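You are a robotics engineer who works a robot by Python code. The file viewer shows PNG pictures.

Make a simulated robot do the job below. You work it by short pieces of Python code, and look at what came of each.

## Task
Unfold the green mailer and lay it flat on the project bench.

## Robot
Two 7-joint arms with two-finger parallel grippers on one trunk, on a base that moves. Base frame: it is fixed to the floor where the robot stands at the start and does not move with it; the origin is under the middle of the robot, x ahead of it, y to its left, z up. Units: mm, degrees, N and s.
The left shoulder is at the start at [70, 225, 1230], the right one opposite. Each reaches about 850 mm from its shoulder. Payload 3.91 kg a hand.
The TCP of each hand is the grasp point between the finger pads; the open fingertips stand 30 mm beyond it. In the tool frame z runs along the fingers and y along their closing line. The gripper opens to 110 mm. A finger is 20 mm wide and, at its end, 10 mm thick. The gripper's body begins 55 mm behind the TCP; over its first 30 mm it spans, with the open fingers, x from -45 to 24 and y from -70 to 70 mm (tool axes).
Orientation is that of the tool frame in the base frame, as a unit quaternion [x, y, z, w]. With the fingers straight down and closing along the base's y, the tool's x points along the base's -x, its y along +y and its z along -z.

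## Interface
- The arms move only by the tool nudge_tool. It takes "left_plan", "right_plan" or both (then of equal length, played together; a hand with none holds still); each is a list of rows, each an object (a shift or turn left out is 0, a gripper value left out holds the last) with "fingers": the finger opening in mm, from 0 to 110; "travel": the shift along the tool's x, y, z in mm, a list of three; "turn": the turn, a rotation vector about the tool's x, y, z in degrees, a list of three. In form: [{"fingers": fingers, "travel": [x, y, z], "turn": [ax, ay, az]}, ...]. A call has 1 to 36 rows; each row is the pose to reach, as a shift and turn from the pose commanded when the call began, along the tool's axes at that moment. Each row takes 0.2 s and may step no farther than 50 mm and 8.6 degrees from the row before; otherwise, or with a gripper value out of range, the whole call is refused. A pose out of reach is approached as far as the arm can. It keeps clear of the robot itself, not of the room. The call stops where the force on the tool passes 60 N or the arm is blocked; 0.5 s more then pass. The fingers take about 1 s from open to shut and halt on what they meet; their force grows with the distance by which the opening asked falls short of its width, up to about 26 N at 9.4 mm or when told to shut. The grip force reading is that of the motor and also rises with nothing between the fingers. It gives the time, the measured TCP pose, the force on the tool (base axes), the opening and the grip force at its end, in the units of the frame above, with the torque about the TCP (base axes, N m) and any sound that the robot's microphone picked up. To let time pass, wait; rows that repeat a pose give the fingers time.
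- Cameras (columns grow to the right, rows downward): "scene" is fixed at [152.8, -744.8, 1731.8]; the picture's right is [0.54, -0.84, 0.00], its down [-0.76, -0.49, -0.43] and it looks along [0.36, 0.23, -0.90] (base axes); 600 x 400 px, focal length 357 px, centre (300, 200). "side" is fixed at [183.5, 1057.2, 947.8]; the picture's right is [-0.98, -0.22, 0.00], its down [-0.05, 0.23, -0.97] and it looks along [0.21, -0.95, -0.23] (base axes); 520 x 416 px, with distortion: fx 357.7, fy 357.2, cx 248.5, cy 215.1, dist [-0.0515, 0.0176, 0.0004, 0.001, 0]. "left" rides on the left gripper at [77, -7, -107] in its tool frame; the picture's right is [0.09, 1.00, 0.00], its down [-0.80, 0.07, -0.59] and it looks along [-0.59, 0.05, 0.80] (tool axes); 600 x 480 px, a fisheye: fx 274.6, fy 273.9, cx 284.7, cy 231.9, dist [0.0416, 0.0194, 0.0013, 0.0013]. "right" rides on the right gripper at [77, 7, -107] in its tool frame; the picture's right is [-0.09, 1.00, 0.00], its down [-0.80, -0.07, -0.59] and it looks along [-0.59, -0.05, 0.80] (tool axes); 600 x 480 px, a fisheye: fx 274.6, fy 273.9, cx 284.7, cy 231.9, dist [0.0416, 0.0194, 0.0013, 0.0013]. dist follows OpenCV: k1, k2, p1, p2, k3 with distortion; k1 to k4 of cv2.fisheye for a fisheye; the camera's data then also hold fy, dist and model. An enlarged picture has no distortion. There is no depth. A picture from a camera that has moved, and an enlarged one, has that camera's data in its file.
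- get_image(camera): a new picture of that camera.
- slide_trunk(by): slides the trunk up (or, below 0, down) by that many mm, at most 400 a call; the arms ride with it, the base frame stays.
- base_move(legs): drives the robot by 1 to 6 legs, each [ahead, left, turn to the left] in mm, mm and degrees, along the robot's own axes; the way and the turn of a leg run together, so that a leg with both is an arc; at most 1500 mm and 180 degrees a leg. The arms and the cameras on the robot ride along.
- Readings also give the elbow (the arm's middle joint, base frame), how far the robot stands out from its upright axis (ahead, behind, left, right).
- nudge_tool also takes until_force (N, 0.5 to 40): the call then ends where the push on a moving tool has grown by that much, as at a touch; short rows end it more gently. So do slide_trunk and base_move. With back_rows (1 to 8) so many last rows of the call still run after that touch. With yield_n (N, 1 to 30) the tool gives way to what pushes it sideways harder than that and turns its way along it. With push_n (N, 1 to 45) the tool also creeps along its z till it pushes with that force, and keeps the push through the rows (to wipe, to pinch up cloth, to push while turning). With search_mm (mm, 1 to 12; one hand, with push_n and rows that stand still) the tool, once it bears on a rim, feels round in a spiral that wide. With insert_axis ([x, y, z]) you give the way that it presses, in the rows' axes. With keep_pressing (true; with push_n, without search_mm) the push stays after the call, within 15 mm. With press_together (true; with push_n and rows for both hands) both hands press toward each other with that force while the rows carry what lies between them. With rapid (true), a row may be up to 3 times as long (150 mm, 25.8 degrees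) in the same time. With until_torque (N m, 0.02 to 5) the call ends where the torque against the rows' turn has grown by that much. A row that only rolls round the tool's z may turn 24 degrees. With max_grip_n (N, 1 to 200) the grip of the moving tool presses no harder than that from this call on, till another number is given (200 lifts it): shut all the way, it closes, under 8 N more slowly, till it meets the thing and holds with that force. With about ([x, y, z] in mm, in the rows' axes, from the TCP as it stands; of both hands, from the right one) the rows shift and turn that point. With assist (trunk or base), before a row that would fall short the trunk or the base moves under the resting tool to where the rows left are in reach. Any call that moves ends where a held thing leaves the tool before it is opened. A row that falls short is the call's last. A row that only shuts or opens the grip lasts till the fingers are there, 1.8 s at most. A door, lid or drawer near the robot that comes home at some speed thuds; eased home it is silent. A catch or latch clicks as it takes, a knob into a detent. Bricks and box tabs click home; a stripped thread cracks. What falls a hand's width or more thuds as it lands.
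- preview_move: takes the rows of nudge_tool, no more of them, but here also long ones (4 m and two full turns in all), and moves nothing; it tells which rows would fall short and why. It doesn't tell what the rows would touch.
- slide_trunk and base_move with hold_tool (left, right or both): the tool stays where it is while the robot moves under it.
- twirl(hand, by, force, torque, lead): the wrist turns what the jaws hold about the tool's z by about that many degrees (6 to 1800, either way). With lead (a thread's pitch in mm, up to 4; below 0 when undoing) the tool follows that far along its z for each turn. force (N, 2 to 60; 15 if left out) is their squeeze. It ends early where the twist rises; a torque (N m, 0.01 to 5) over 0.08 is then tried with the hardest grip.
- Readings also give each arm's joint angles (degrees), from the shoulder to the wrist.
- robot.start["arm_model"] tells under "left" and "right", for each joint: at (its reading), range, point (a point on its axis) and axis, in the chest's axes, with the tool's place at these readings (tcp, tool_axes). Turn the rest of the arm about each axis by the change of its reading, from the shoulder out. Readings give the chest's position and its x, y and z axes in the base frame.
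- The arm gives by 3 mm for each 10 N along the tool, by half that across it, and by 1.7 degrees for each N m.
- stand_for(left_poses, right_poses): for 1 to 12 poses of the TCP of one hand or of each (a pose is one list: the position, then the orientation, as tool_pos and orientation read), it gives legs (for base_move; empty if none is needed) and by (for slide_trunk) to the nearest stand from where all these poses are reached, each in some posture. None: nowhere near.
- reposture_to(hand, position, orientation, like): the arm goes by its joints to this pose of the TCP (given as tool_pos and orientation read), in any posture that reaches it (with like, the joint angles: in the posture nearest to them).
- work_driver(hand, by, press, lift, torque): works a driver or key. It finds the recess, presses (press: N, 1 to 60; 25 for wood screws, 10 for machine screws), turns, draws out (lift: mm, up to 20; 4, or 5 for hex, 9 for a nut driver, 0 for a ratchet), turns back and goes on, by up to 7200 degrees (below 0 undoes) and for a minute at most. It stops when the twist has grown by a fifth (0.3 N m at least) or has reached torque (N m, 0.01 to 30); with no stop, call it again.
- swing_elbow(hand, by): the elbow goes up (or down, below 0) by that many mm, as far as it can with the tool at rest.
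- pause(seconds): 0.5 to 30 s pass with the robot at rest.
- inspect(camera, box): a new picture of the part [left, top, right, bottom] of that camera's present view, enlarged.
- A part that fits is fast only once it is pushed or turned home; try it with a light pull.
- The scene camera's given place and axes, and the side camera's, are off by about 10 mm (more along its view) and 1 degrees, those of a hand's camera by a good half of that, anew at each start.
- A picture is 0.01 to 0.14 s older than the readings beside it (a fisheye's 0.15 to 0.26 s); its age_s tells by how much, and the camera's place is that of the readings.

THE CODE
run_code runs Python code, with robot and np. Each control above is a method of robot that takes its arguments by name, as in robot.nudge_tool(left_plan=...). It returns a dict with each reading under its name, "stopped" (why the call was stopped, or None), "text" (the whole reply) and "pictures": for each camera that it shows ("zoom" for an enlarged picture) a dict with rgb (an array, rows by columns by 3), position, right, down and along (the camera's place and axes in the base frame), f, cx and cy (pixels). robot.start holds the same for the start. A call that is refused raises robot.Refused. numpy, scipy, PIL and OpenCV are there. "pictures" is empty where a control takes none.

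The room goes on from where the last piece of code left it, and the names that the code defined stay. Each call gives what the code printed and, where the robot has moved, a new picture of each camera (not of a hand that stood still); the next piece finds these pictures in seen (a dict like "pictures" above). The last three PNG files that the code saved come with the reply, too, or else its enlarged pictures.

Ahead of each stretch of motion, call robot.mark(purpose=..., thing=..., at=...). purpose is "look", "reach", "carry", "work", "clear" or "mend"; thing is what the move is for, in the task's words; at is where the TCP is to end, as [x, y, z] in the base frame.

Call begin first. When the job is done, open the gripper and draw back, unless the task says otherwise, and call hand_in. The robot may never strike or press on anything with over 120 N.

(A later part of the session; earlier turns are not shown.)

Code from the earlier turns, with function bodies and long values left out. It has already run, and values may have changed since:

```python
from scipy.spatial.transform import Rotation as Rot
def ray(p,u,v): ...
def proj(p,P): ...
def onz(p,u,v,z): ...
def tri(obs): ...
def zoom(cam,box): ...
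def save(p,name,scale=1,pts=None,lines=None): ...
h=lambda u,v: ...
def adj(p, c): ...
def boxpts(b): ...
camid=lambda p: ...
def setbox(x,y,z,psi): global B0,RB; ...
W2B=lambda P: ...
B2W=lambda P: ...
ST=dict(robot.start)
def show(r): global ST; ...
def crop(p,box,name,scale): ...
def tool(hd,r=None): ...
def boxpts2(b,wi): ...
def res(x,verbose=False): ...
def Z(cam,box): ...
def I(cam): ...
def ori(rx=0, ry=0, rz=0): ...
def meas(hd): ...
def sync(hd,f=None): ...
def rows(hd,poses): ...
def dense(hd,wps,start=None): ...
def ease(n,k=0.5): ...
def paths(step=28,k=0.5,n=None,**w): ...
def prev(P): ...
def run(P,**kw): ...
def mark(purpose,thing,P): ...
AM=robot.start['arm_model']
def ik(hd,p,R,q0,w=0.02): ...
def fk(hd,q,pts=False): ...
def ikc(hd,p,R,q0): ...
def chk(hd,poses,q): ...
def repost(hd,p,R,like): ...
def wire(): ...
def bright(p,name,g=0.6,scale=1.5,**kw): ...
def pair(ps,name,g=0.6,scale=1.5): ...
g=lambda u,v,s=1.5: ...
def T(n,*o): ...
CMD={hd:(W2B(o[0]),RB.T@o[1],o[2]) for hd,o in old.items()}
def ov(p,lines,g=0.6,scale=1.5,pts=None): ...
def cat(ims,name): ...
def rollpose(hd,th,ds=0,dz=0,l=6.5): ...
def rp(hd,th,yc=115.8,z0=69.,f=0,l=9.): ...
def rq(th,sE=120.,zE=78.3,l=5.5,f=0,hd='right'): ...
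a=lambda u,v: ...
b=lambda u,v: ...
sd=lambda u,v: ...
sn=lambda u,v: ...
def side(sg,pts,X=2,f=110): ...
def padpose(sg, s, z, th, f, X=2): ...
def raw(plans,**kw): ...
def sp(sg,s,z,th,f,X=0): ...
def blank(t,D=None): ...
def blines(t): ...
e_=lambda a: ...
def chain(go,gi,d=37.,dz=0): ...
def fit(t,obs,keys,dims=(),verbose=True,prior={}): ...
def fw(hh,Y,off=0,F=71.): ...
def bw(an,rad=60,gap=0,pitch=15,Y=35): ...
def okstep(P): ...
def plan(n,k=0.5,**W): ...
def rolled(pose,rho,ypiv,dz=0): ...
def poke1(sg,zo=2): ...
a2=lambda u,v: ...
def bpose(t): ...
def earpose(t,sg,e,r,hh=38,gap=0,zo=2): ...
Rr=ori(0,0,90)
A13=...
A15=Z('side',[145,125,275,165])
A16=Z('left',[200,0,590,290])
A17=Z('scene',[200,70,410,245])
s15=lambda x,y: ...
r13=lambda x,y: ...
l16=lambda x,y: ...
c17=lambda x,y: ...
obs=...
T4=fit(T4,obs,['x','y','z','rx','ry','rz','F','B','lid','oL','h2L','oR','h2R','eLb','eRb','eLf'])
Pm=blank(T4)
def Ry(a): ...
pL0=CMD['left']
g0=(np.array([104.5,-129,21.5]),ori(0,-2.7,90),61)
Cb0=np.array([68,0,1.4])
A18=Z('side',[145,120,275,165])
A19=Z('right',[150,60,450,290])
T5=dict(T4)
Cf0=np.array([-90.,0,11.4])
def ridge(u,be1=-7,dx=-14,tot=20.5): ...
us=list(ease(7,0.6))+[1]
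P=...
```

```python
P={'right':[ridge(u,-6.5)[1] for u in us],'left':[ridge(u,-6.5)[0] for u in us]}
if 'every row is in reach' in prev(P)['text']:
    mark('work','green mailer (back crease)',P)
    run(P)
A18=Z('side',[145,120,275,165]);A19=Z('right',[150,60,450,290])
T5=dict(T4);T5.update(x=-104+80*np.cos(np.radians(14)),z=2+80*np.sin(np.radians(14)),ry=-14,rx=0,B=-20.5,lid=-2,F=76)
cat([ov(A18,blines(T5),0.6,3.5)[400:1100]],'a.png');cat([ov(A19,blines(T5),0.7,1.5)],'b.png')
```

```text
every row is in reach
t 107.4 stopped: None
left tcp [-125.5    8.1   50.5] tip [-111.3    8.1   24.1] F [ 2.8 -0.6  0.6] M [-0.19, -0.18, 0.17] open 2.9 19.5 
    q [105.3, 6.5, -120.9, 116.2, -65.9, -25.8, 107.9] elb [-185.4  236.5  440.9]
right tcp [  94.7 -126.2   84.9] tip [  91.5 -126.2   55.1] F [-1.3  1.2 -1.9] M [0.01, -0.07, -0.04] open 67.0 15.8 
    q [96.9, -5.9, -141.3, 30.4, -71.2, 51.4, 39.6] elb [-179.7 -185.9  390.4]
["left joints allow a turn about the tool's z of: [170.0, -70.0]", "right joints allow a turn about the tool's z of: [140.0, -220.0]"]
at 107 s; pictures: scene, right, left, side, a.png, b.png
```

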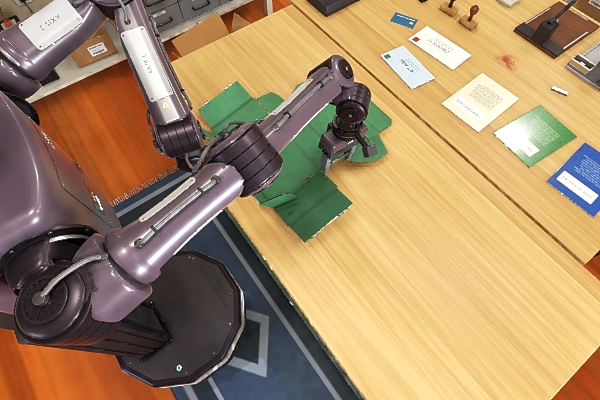

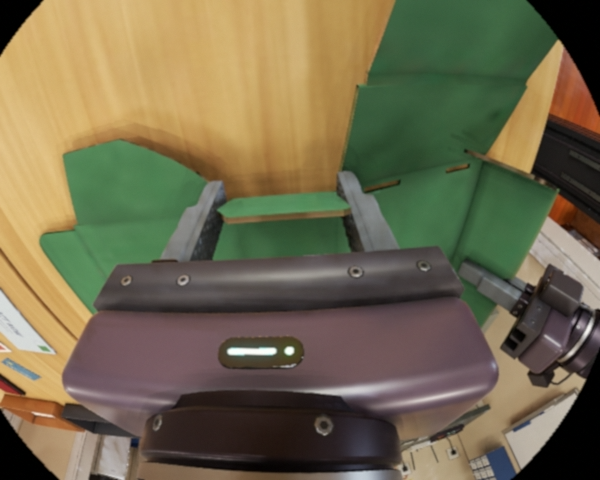

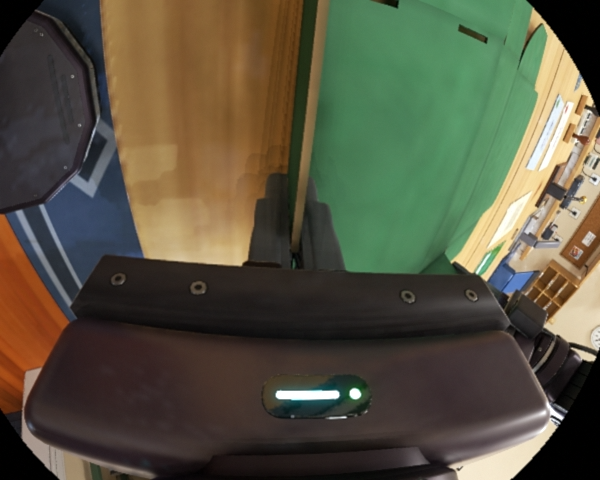

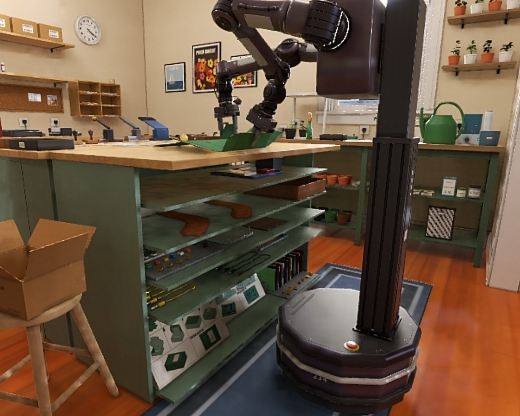

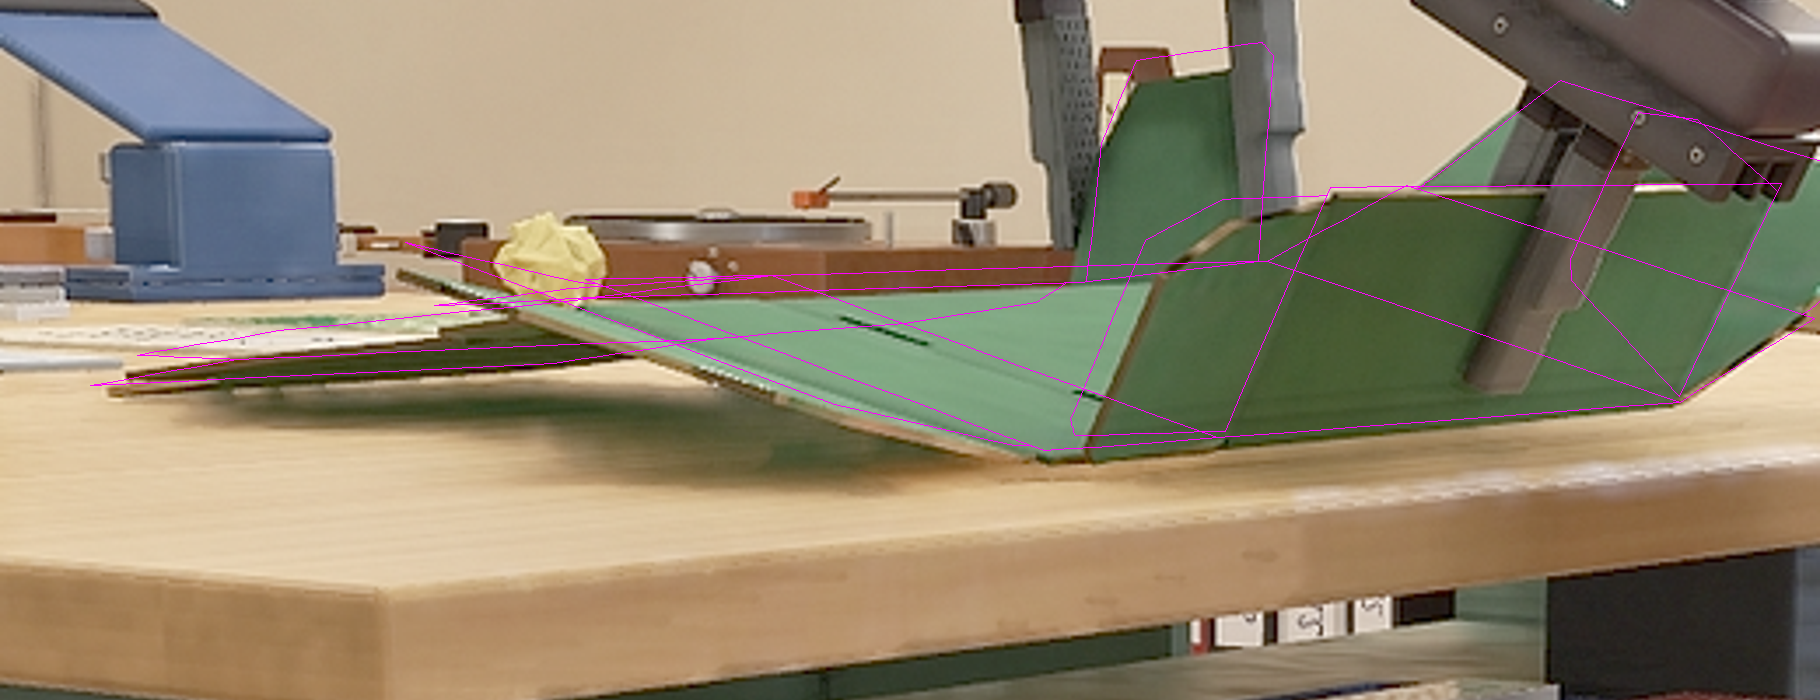

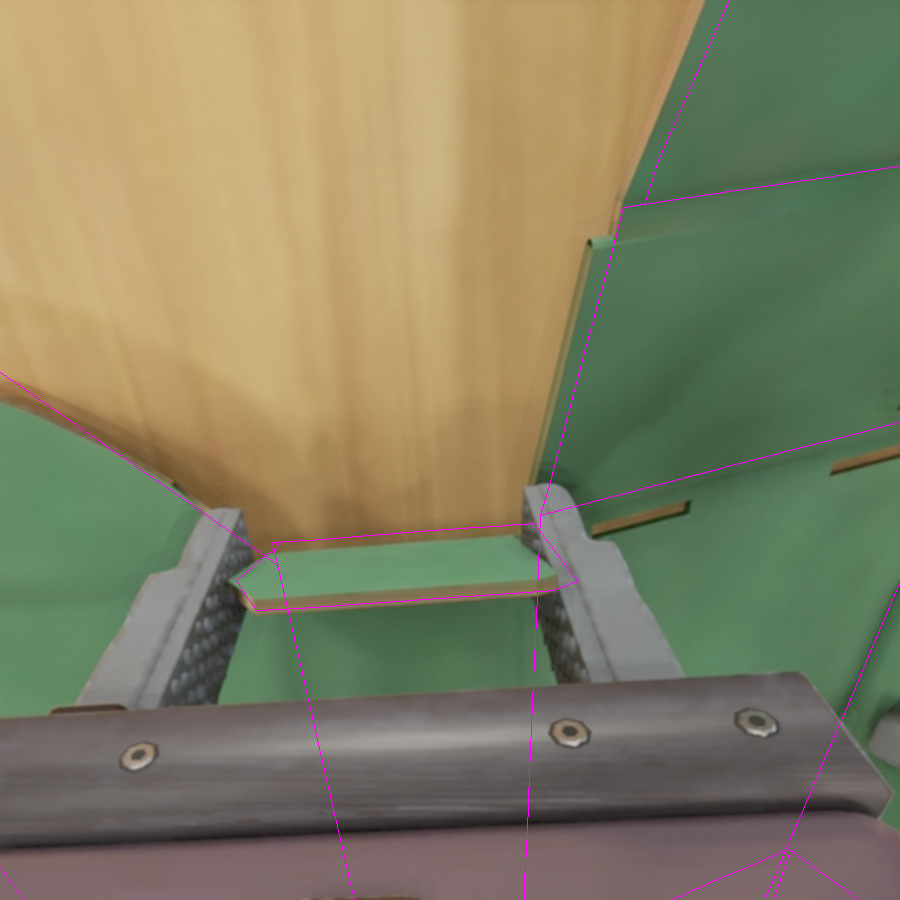

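```python
flatL=(Cf0+[-14,0,-10]+Ry(-4)@(pL0[0]-Cf0),Ry(-4)@pL0[1],0)
upL=rolled(flatL,-9,122,6.5)
pr_=CMD['right']
P=plan(7,0.5,left=[upL],right=[(np.array([88,-114,78.]),ori(0,4,90),104),(np.array([72,-102,98.]),ori(0,1,90),110),(np.array([38,-103,106.]),Rr,110)])
P['right']=[(pr_[0],pr_[1],100)]*2+[(p,R,max(f,102)) for p,R,f in P['right']];P['left']=[CMD['left']]*2+P['left']
print([np.round(x[0]).tolist() for x in P['right']],np.round(upL[0],1))
if 'every row is in reach' in prev(P)['text']:
    mark('reach','green mailer (right wall and back ear)',{'right':P['right']})
    run(P)
A20=Z('side',[150,110,285,165]);A21=Z('right',[120,0,540,200]);A22=Z('scene',[190,70,400,245])
T6=dict(T4);T6.update(x=-23,y=2.5,z=25,ry=0,rx=-8.5,B=0,lid=0,F=68,oL=7,eLb=5)
cat([ov(A20,blines(T6),0.6,3.5)[400:1100]],'a.png');cat([ov(A21,blines(T6),0.7,2)],'b.png');cat([ov(A22,blines(T6),0.7,2.5)],'c.png')
```

```text
[[89.0, -129.0, 56.0], [89.0, -129.0, 56.0], [89.0, -125.0, 62.0], [88.0, -118.0, 72.0], [85.0, -109.0, 85.0], [72.0, -102.0, 98.0], [58.0, -102.0, 103.0], [46.0, -102.0, 106.0], [38.0, -103.0, 106.0]] [-110.8   14.7   45. ]
every row is in reach
t 110.3 stopped: None
left tcp [-122.2   19.3   71.6] tip [-110.5   15.1   44.3] F [-0.4  0.1 -0.4] M [0.24, -0.01, 0.02] open 2.9 20.0 
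    q [107.4, 19.7, -119.9, 120.5, -55.9, -21.4, 98.0] elb [-198.7  305.7  453.8]
right tcp [  37.6 -102.   135.8] tip [  37.6 -102.1  105.8] F [-0.7  0.6 -0.2] M [-0.02, -0.01, -0.01] open 109.8 0.1 
    q [108.9, 12.4, -120.4, 69.9, -71.4, 25.8, 57.1] elb [-190.6 -277.8  461.4]
["left joints allow a turn about the tool's z of: [290.0, -80.0]", "right joints allow a turn about the tool's z of: [120.0, -240.0]"]
at 110 s; pictures: scene, right, left, side, a.png, b.png, c.png
```

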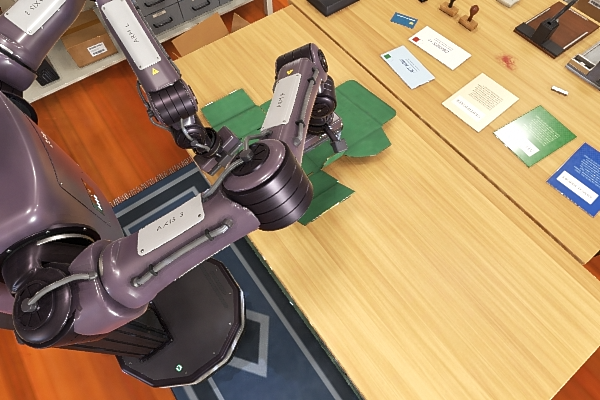

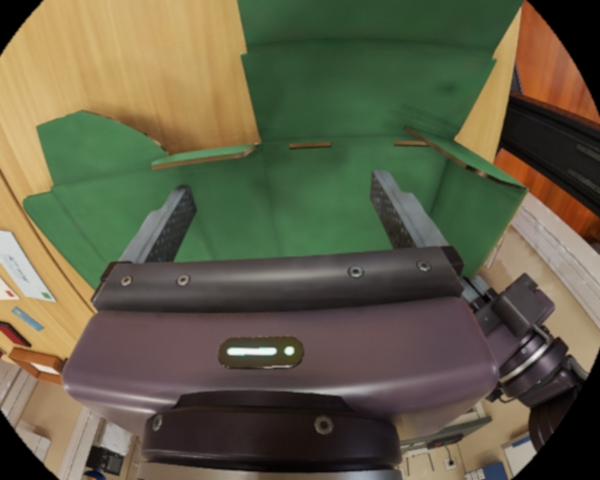

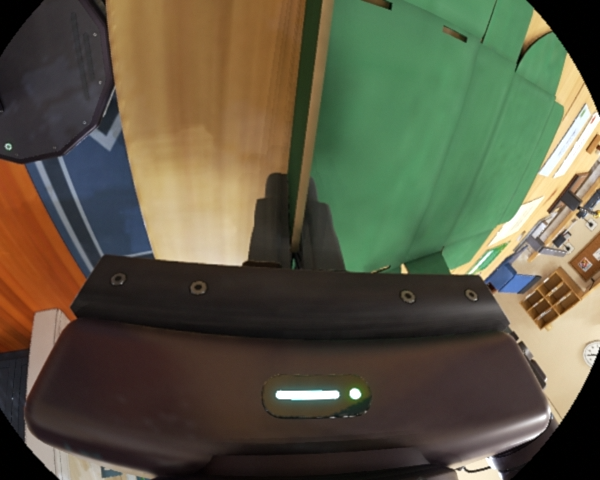

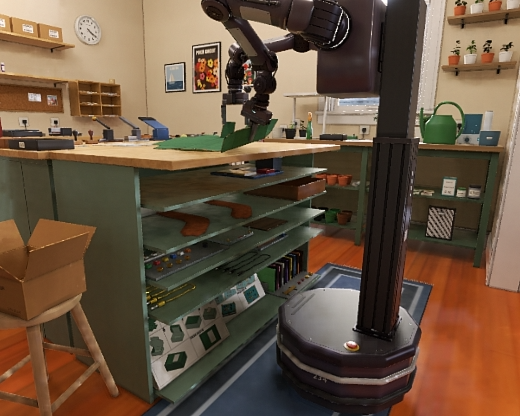

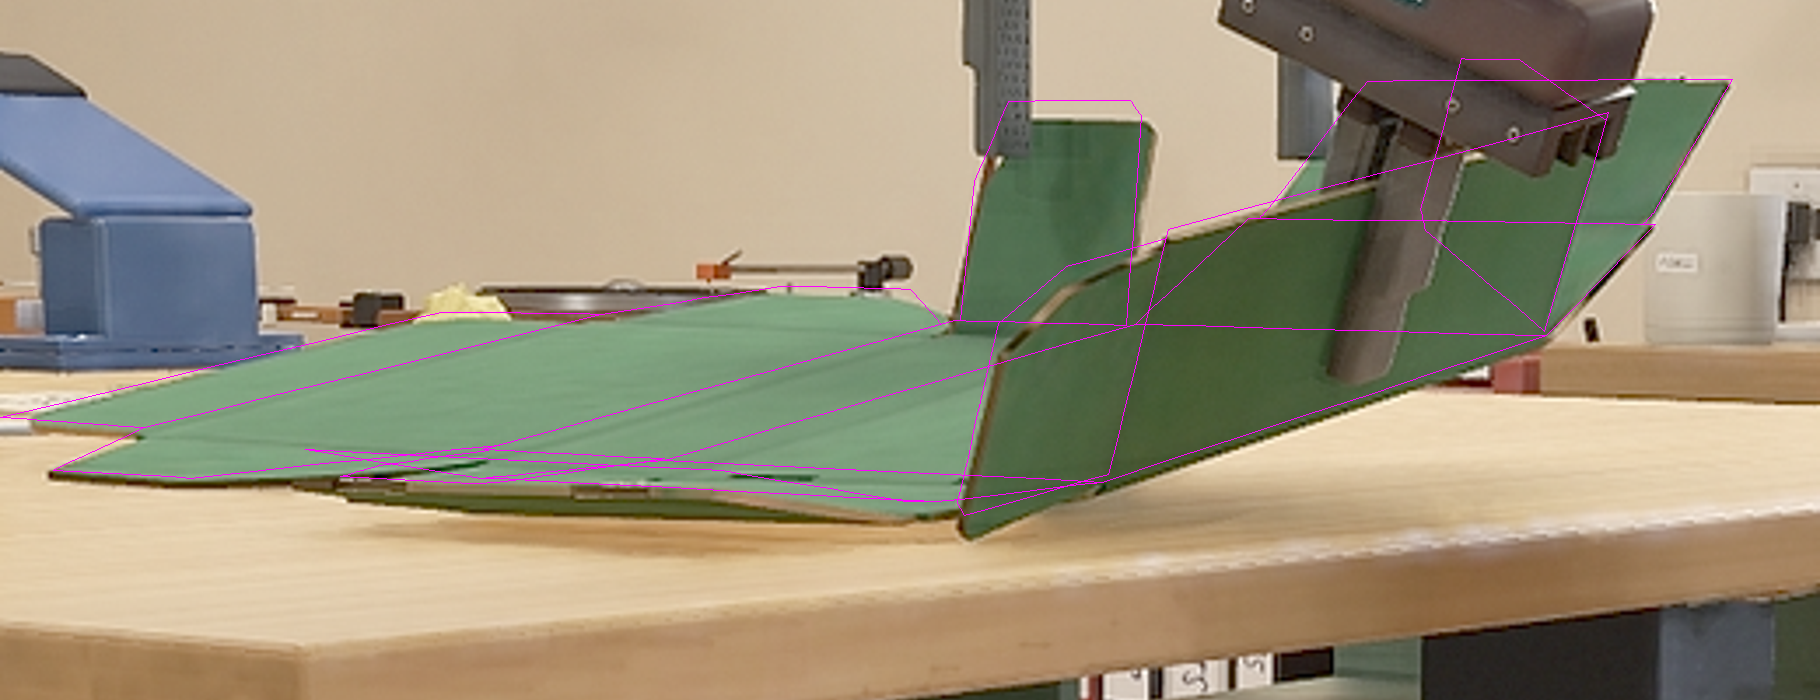

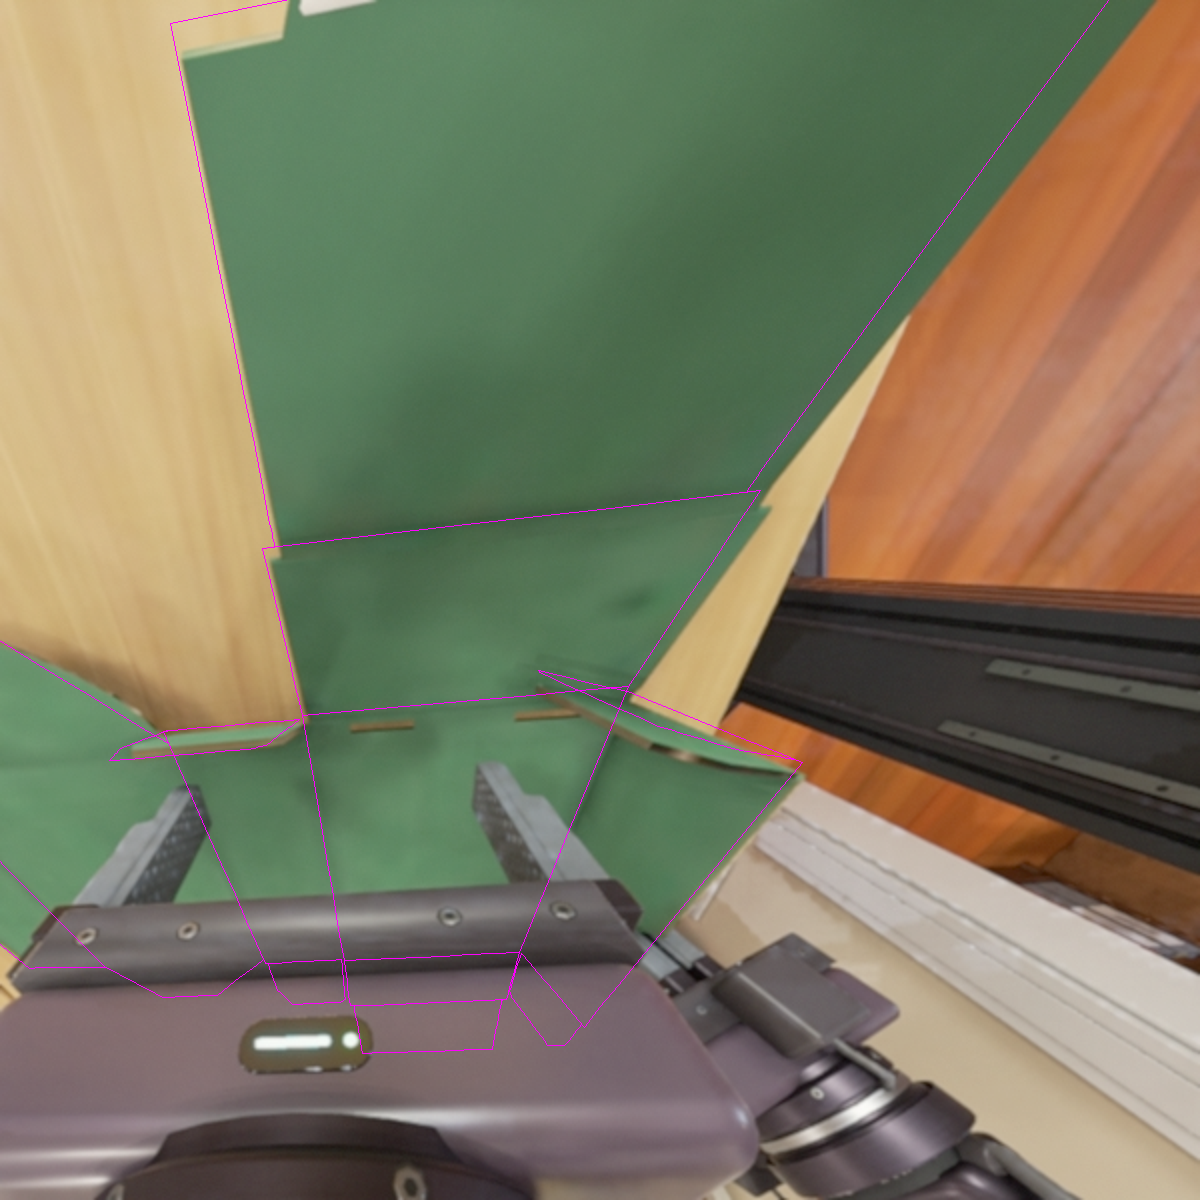

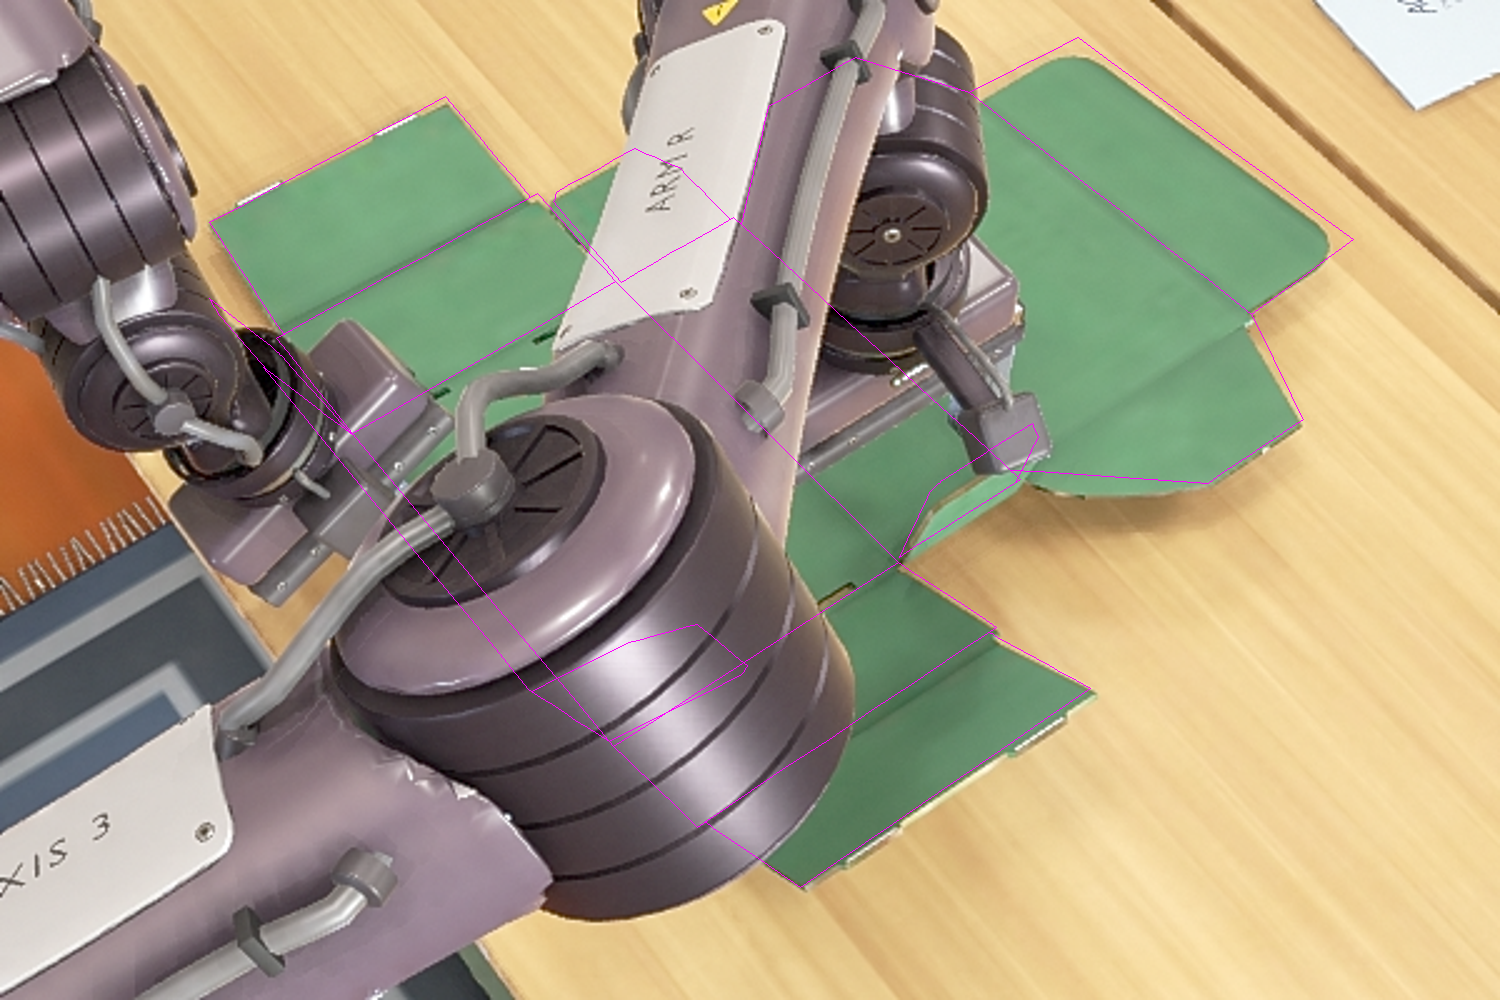

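```python
W=[(p+[-17,-1,0],R,f) for p,R,f in poke1(-1,zo=1.0)]
P=plan(9,0.5,right=W);P['right']+=[P['right'][-1]]*2
print([np.round(x[0]).tolist() for x in P['right']])
if 'every row is in reach' in prev(P)['text']:
    mark('work','green mailer (right wall and back ear)',P)
    run(P)
A23=Z('side',[150,110,285,165]);A24=Z('right',[100,0,560,230]);A25=Z('scene',[190,70,400,245])
T7=dict(T6);T7.update(z=23.5,oR=-22,eRb=-22)
cat([ov(A23,blines(T7),0.6,3.5)[400:1100]],'a.png');cat([ov(A24,blines(T7),0.7,2)],'b.png');cat([ov(A25,blines(T7),0.7,2.5)],'c.png')
```

```text
[[38.0, -109.0, 104.0], [38.0, -117.0, 100.0], [38.0, -129.0, 96.0], [38.0, -143.0, 89.0], [38.0, -156.0, 76.0], [38.0, -164.0, 62.0], [38.0, -168.0, 50.0], [38.0, -170.0, 41.0], [38.0, -171.0, 35.0], [38.0, -171.0, 35.0], [38.0, -171.0, 35.0]]
every row is in reach
t 112.6 stopped: None
left tcp [-122.3   18.9   73. ] tip [-110.7   14.7   45.7] F [ 0.3 -1.2 -1.5] M [0.43, 0.03, -0.06] open 2.9 19.9 
    q [107.4, 19.6, -119.9, 120.6, -56.1, -21.3, 98.0] elb [-198.7  305.7  453.8]
right tcp [  39.7 -170.3   64.5] tip [  39.7 -170.3   34.5] F [0.7 0.6 0.7] M [0.04, 0.01, -0.02] open 109.8 0.0 
    q [102.5, 20.7, -123.6, 71.6, -65.5, 19.8, 52.1] elb [-192.9 -320.4  425.5]
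["right joints allow a turn about the tool's z of: [130.0, -240.0]"]
at 113 s; pictures: scene, right, side, a.png, b.png, c.png
```

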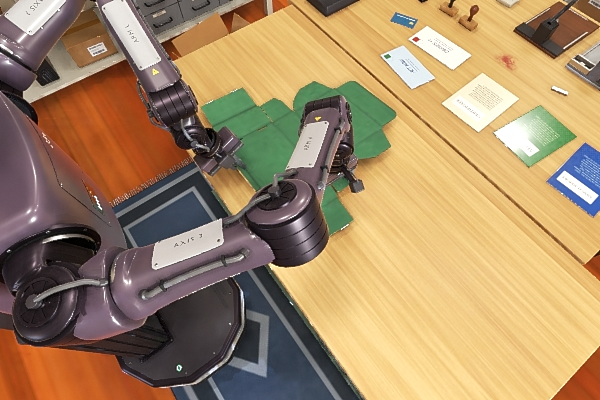

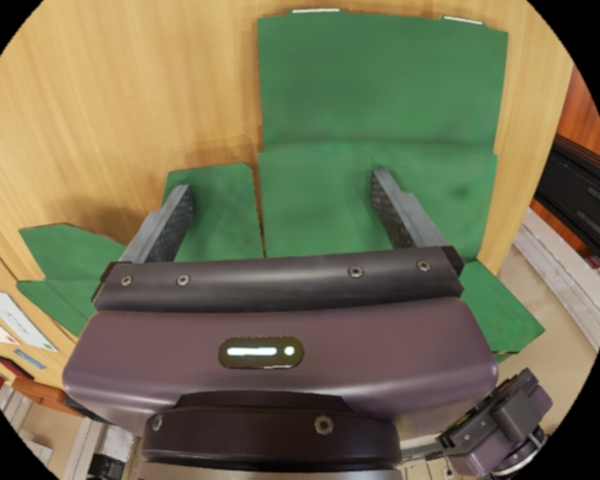

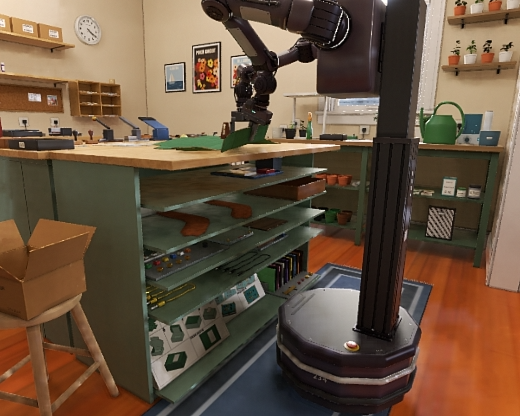

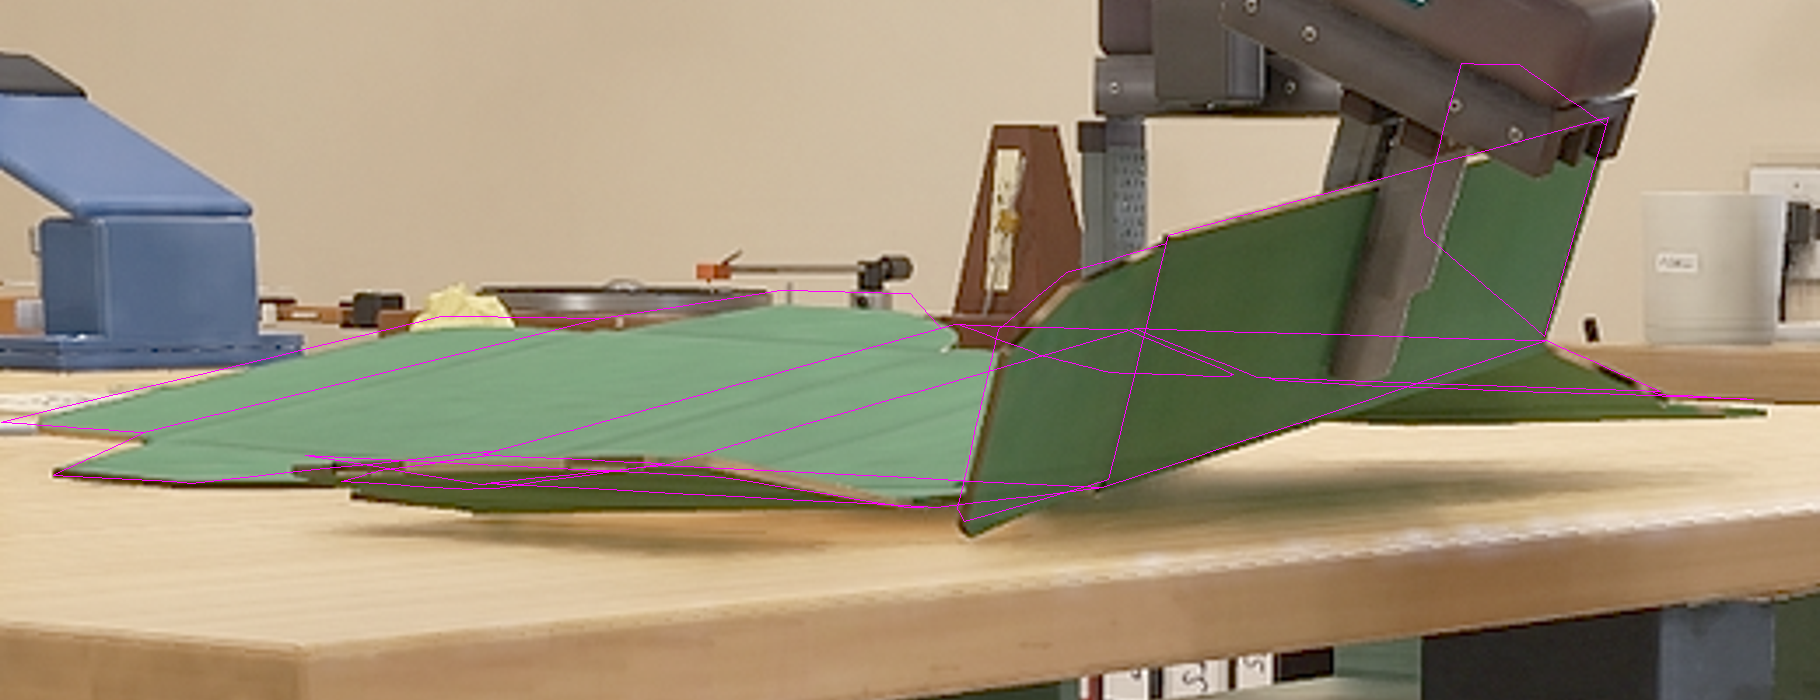

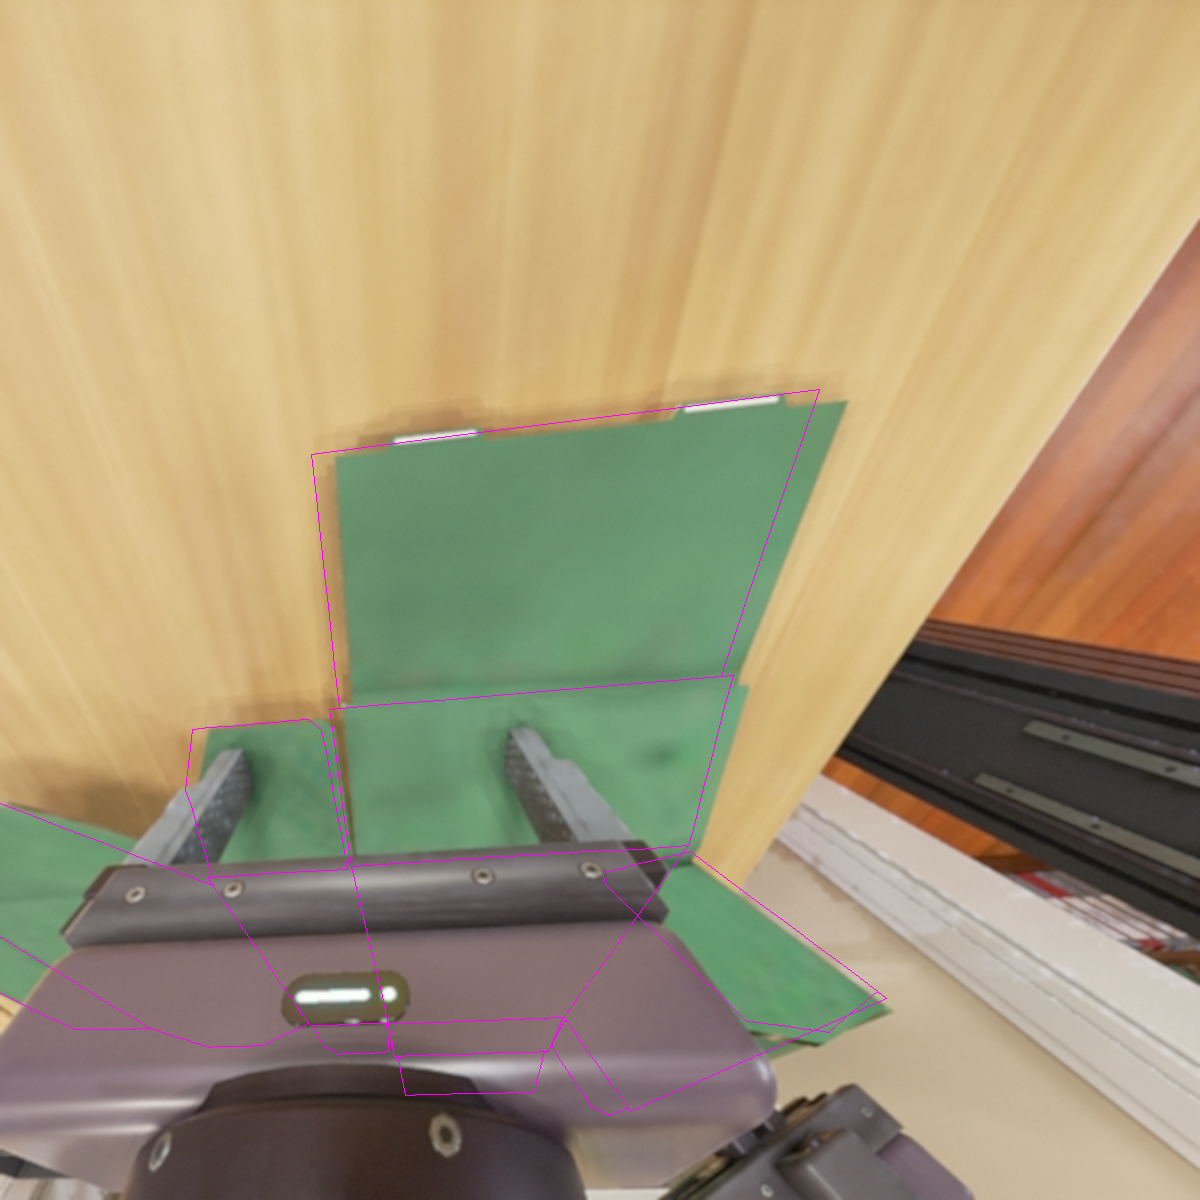

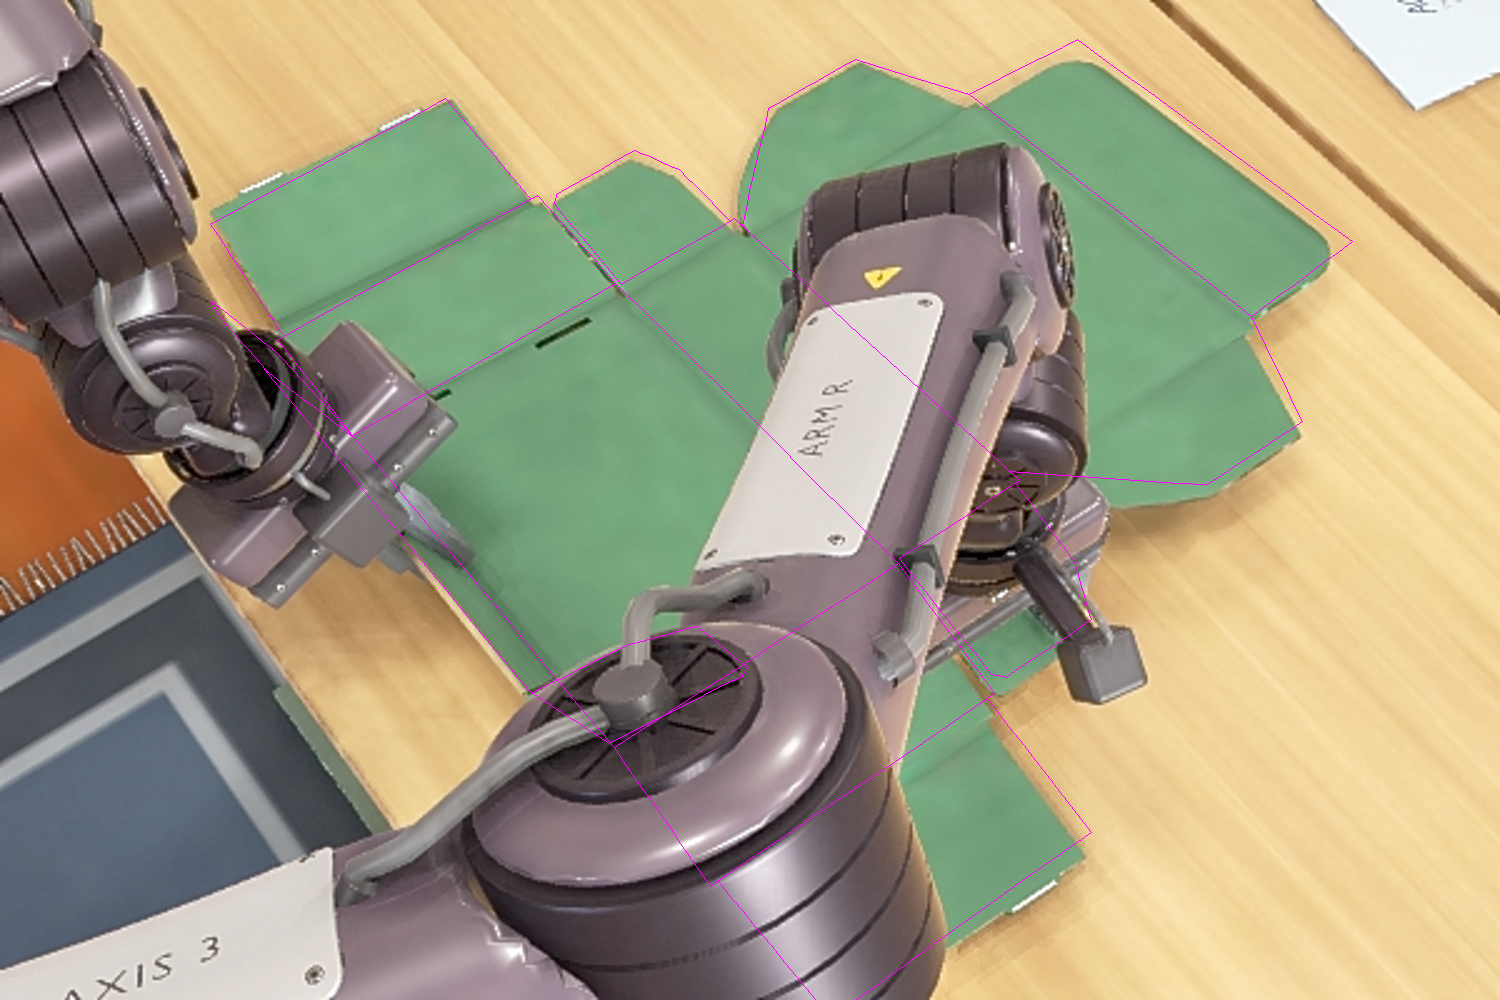

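```python
s_=lambda x,y:(A23,x/3.5,(y+400)/3.5);r_=lambda x,y:(A24,x/2,y/2);c_=lambda x,y:(A25,x/2.5,y/2.5)
obs=[('w1L',s_(55,471)),('S0Rf',s_(1546,343)),('H1Rf',s_(1665,399)),('ERf',s_(1765,411)),('w0R',s_(795,307)),('e1Lf',s_(962,527)),('TLf',s_(1166,238)),('S0Lf',s_(1098,488)),('e3Lb',s_(352,494)),('e2Lb',s_(475,511)),('H1Lf',s_(905,502)),('ELb',s_(294,470)),
('ERb',r_(336,457)),('ERf',r_(847,401)),('H1Rf',r_(749,687)),('H1Rb',r_(343,708)),('e3Rb',r_(207,730)),('e2Rb',r_(315,718)),('e5Rf',r_(890,1011)),
('ELb',c_(452,100)),('ELf',c_(211,214)),('H1Lb',c_(543,203)),('e3Lb',c_(631,161)),('w1L',c_(859,63)),('w0L',c_(768,112)),('w1R',c_(1299,434)),('ERb',c_(1084,854)),('H1Rb',c_(990,718)),('e2Rb',c_(1002,694)),('S0Lb',c_(621,291)),('TRf',c_(529,693))]
T7=fit(T7,obs,['x','y','z','rx','ry','rz','F','B','lid','oL','h2L','oR','h2R','eLb','eRb','eLf'])
Pm=blank(T7)
for k in ['S0Lf','S0Rf','S0Lb','S0Rb','TRb','TLb','l2L','l2R','e2Rb','e3Rb','H1Rb','H1Rf','ERb','ERf','TRf']: print(k,Pm[k].round(1))
A26=Z('side',[190,130,250,160])
cat([ov(A26,blines(T7),0.6,3)[300:1000]],'a.png');bright(A26,'b.png',0.6,2.5)
```

```text
{'x': -24.2, 'y': 2.1, 'z': 21.8, 'rx': -8.1, 'ry': 3.0, 'rz': -1.0, 'F': 65.6, 'B': 7.4, 'lid': -3.2, 'oL': 8.4, 'h2L': 7.1, 'oR': -21.7, 'h2R': 7.3, 'eLb': 5.0, 'eRb': -29.7, 'eLf': -2.9} {}
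rms 8.2 [('w0R', 44.2), ('H1Lf', 5.9)]
[[-0.0, -0.1, 2.2], [0.9, -2.8, -2.6], [-1.4, 2.7, 0.4]]
S0Lf [-102.8  122.9   10.4]
S0Rf [-105.4 -115.7   44.5]
S0Lb [ 56.9 119.9   1.9]
S0Rb [  54.4 -118.6   36. ]
TRb [ 128.7 -116.5   41.3]
TLb [131.2 117.9   7.8]
l2L [358.  103.8  13.8]
l2R [ 355.8 -106.1   43.8]
e2Rb [  66.4 -185.4    9.3]
e3Rb [ 117.3 -185.4   13.1]
H1Rb [  52.4 -192.    18.3]
H1Rf [-108.  -189.1   26.8]
ERb [  43.4 -270.    13.3]
ERf [-102.4 -267.3   21. ]
TRf [-132.3 -103.5  112.9]
at 113 s; pictures: a.png, b.png
```

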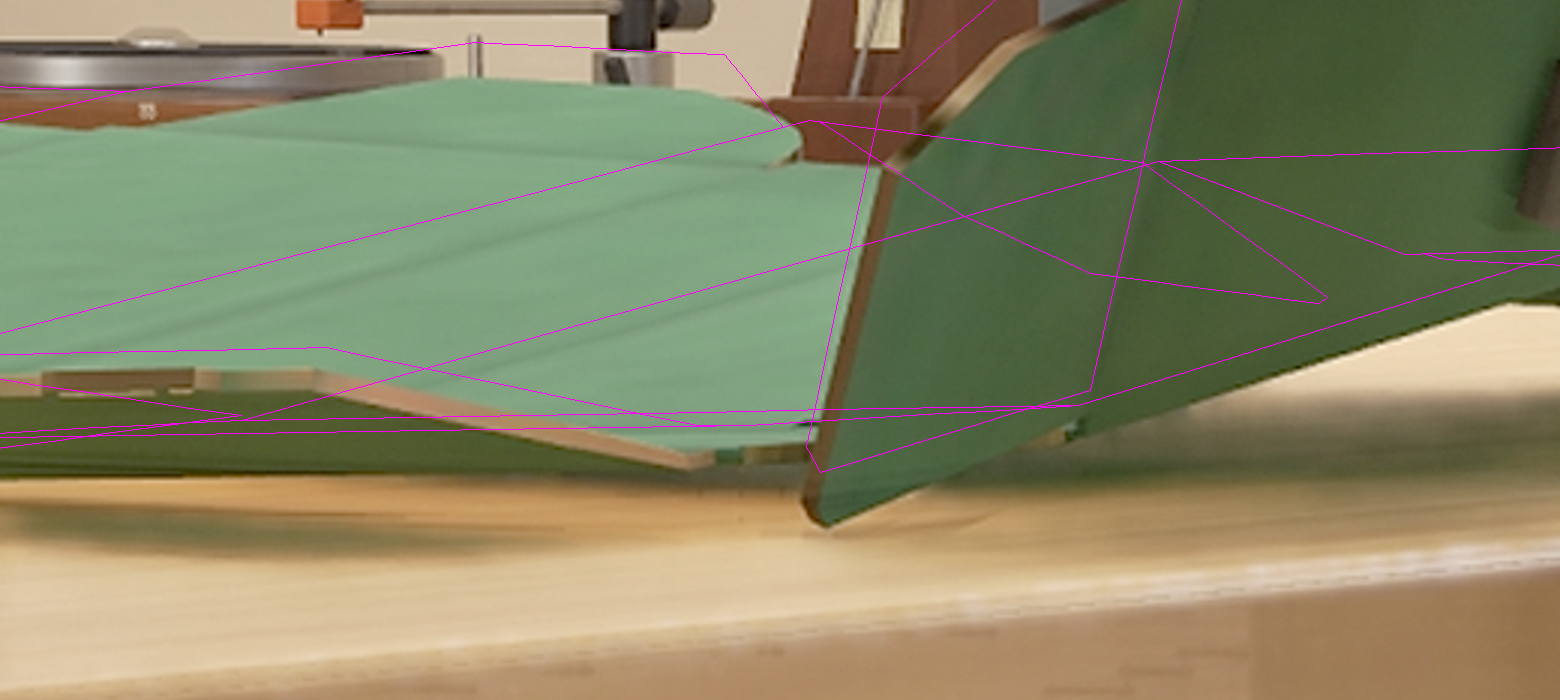

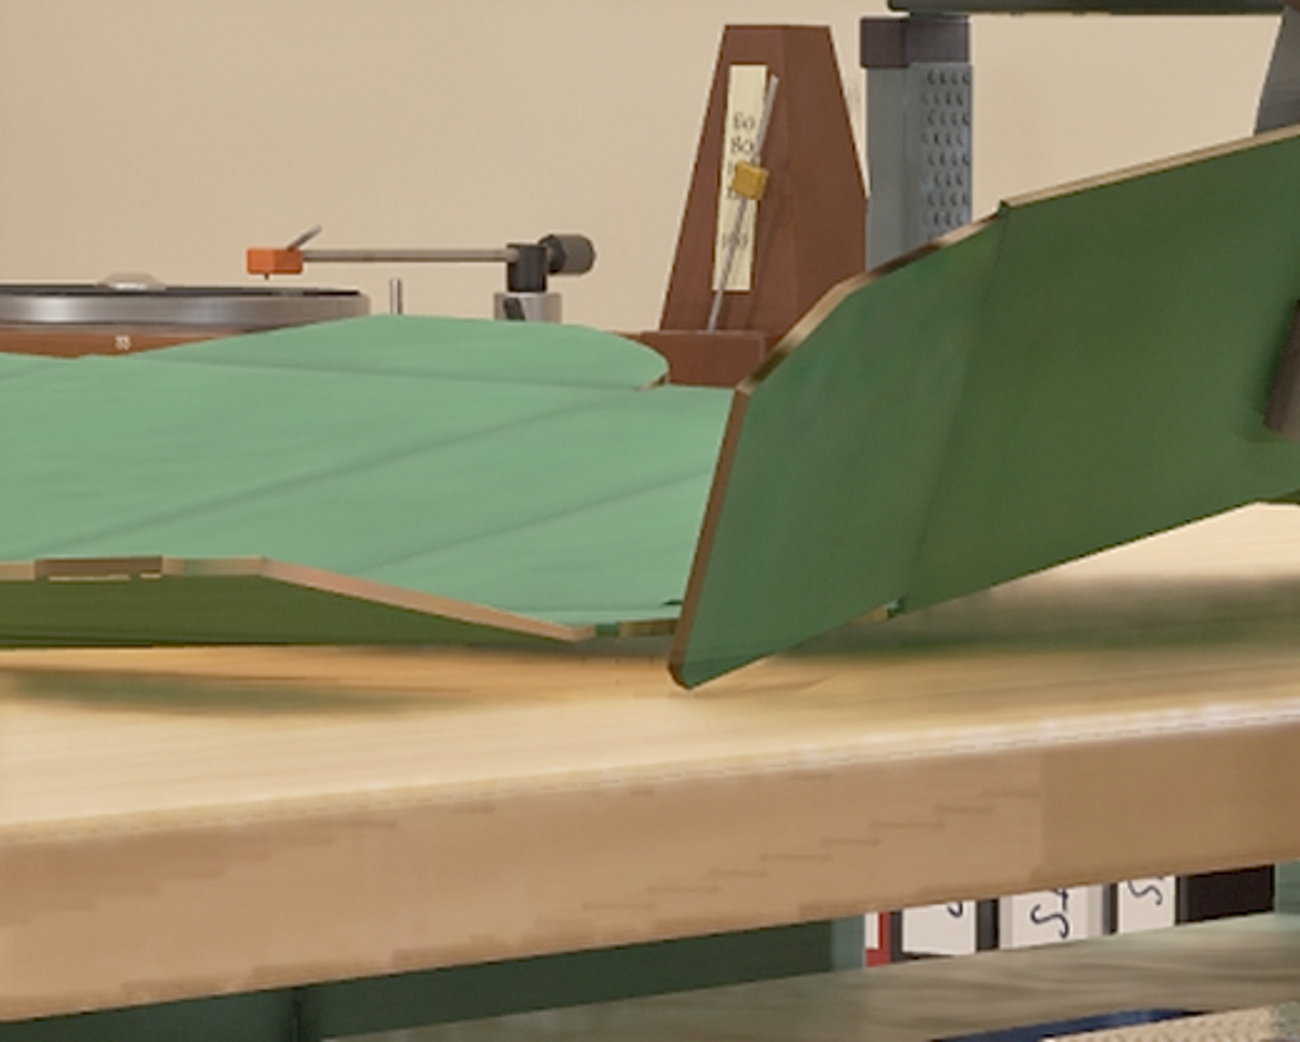

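```python
P={'right':[(np.array([38,-171,33.8]),ori(0,0.8,90),110),(np.array([38,-171,32.6]),ori(0,1.5,90),110)]}
TE=dict(T7);TE.update(y=T7['y']+2,F=65,z=22.5,ry=2)
E=[earpose(TE,-1,*a,gap=g) for a,g in (((70,60),12),((60,60),0),((35,60),0),((10,61),0),((-22,45),0))]
print([np.round(x[0],1).tolist() for x in E])
sv=CMD['right'];CMD['right']=P['right'][-1]
P2=plan(9,0.5,right=[(np.array([38,-160,68.]),Rr,110),(np.array([30,-122,98.]),Rr,110),(E[0][0]+[16,0,0],Rr,110),E[0]]);CMD['right']=sv
P['right']+=P2['right']
print([np.round(x[0]).tolist() for x in P['right']],okstep(P))
Pm=blank(dict(TE,eRf=68));print({k:Pm[k].round() for k in ('e0Rf','e1Rf','e2Rf','e3Rf','e4Rf','e5Rf')})
prev(P);
```

```text
[[-0.4, -102.2, 104.8], [-8.4, -123.2, 104.5], [-24.4, -143.3, 100.7], [-46.3, -155.7, 93.2], [-71.4, -158.5, 80.0]]
[[38.0, -171.0, 34.0], [38.0, -171.0, 33.0], [38.0, -170.0, 41.0], [38.0, -167.0, 52.0], [38.0, -161.0, 65.0], [37.0, -150.0, 80.0], [33.0, -132.0, 93.0], [27.0, -115.0, 101.0], [17.0, -103.0, 105.0], [8.0, -102.0, 105.0], [-0.0, -102.0, 105.0]] True
{'e0Rf': array([-107., -111.,   45.]), 'e1Rf': array([ -49., -134.,   76.]), 'e2Rf': array([ -47., -135.,   83.]), 'e3Rf': array([ -67., -128.,  129.]), 'e4Rf': array([ -94., -117.,  128.]), 'e5Rf': array([-134., -102.,  109.])}
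every row is in reach
at 113 s; pictures: scene, side
```

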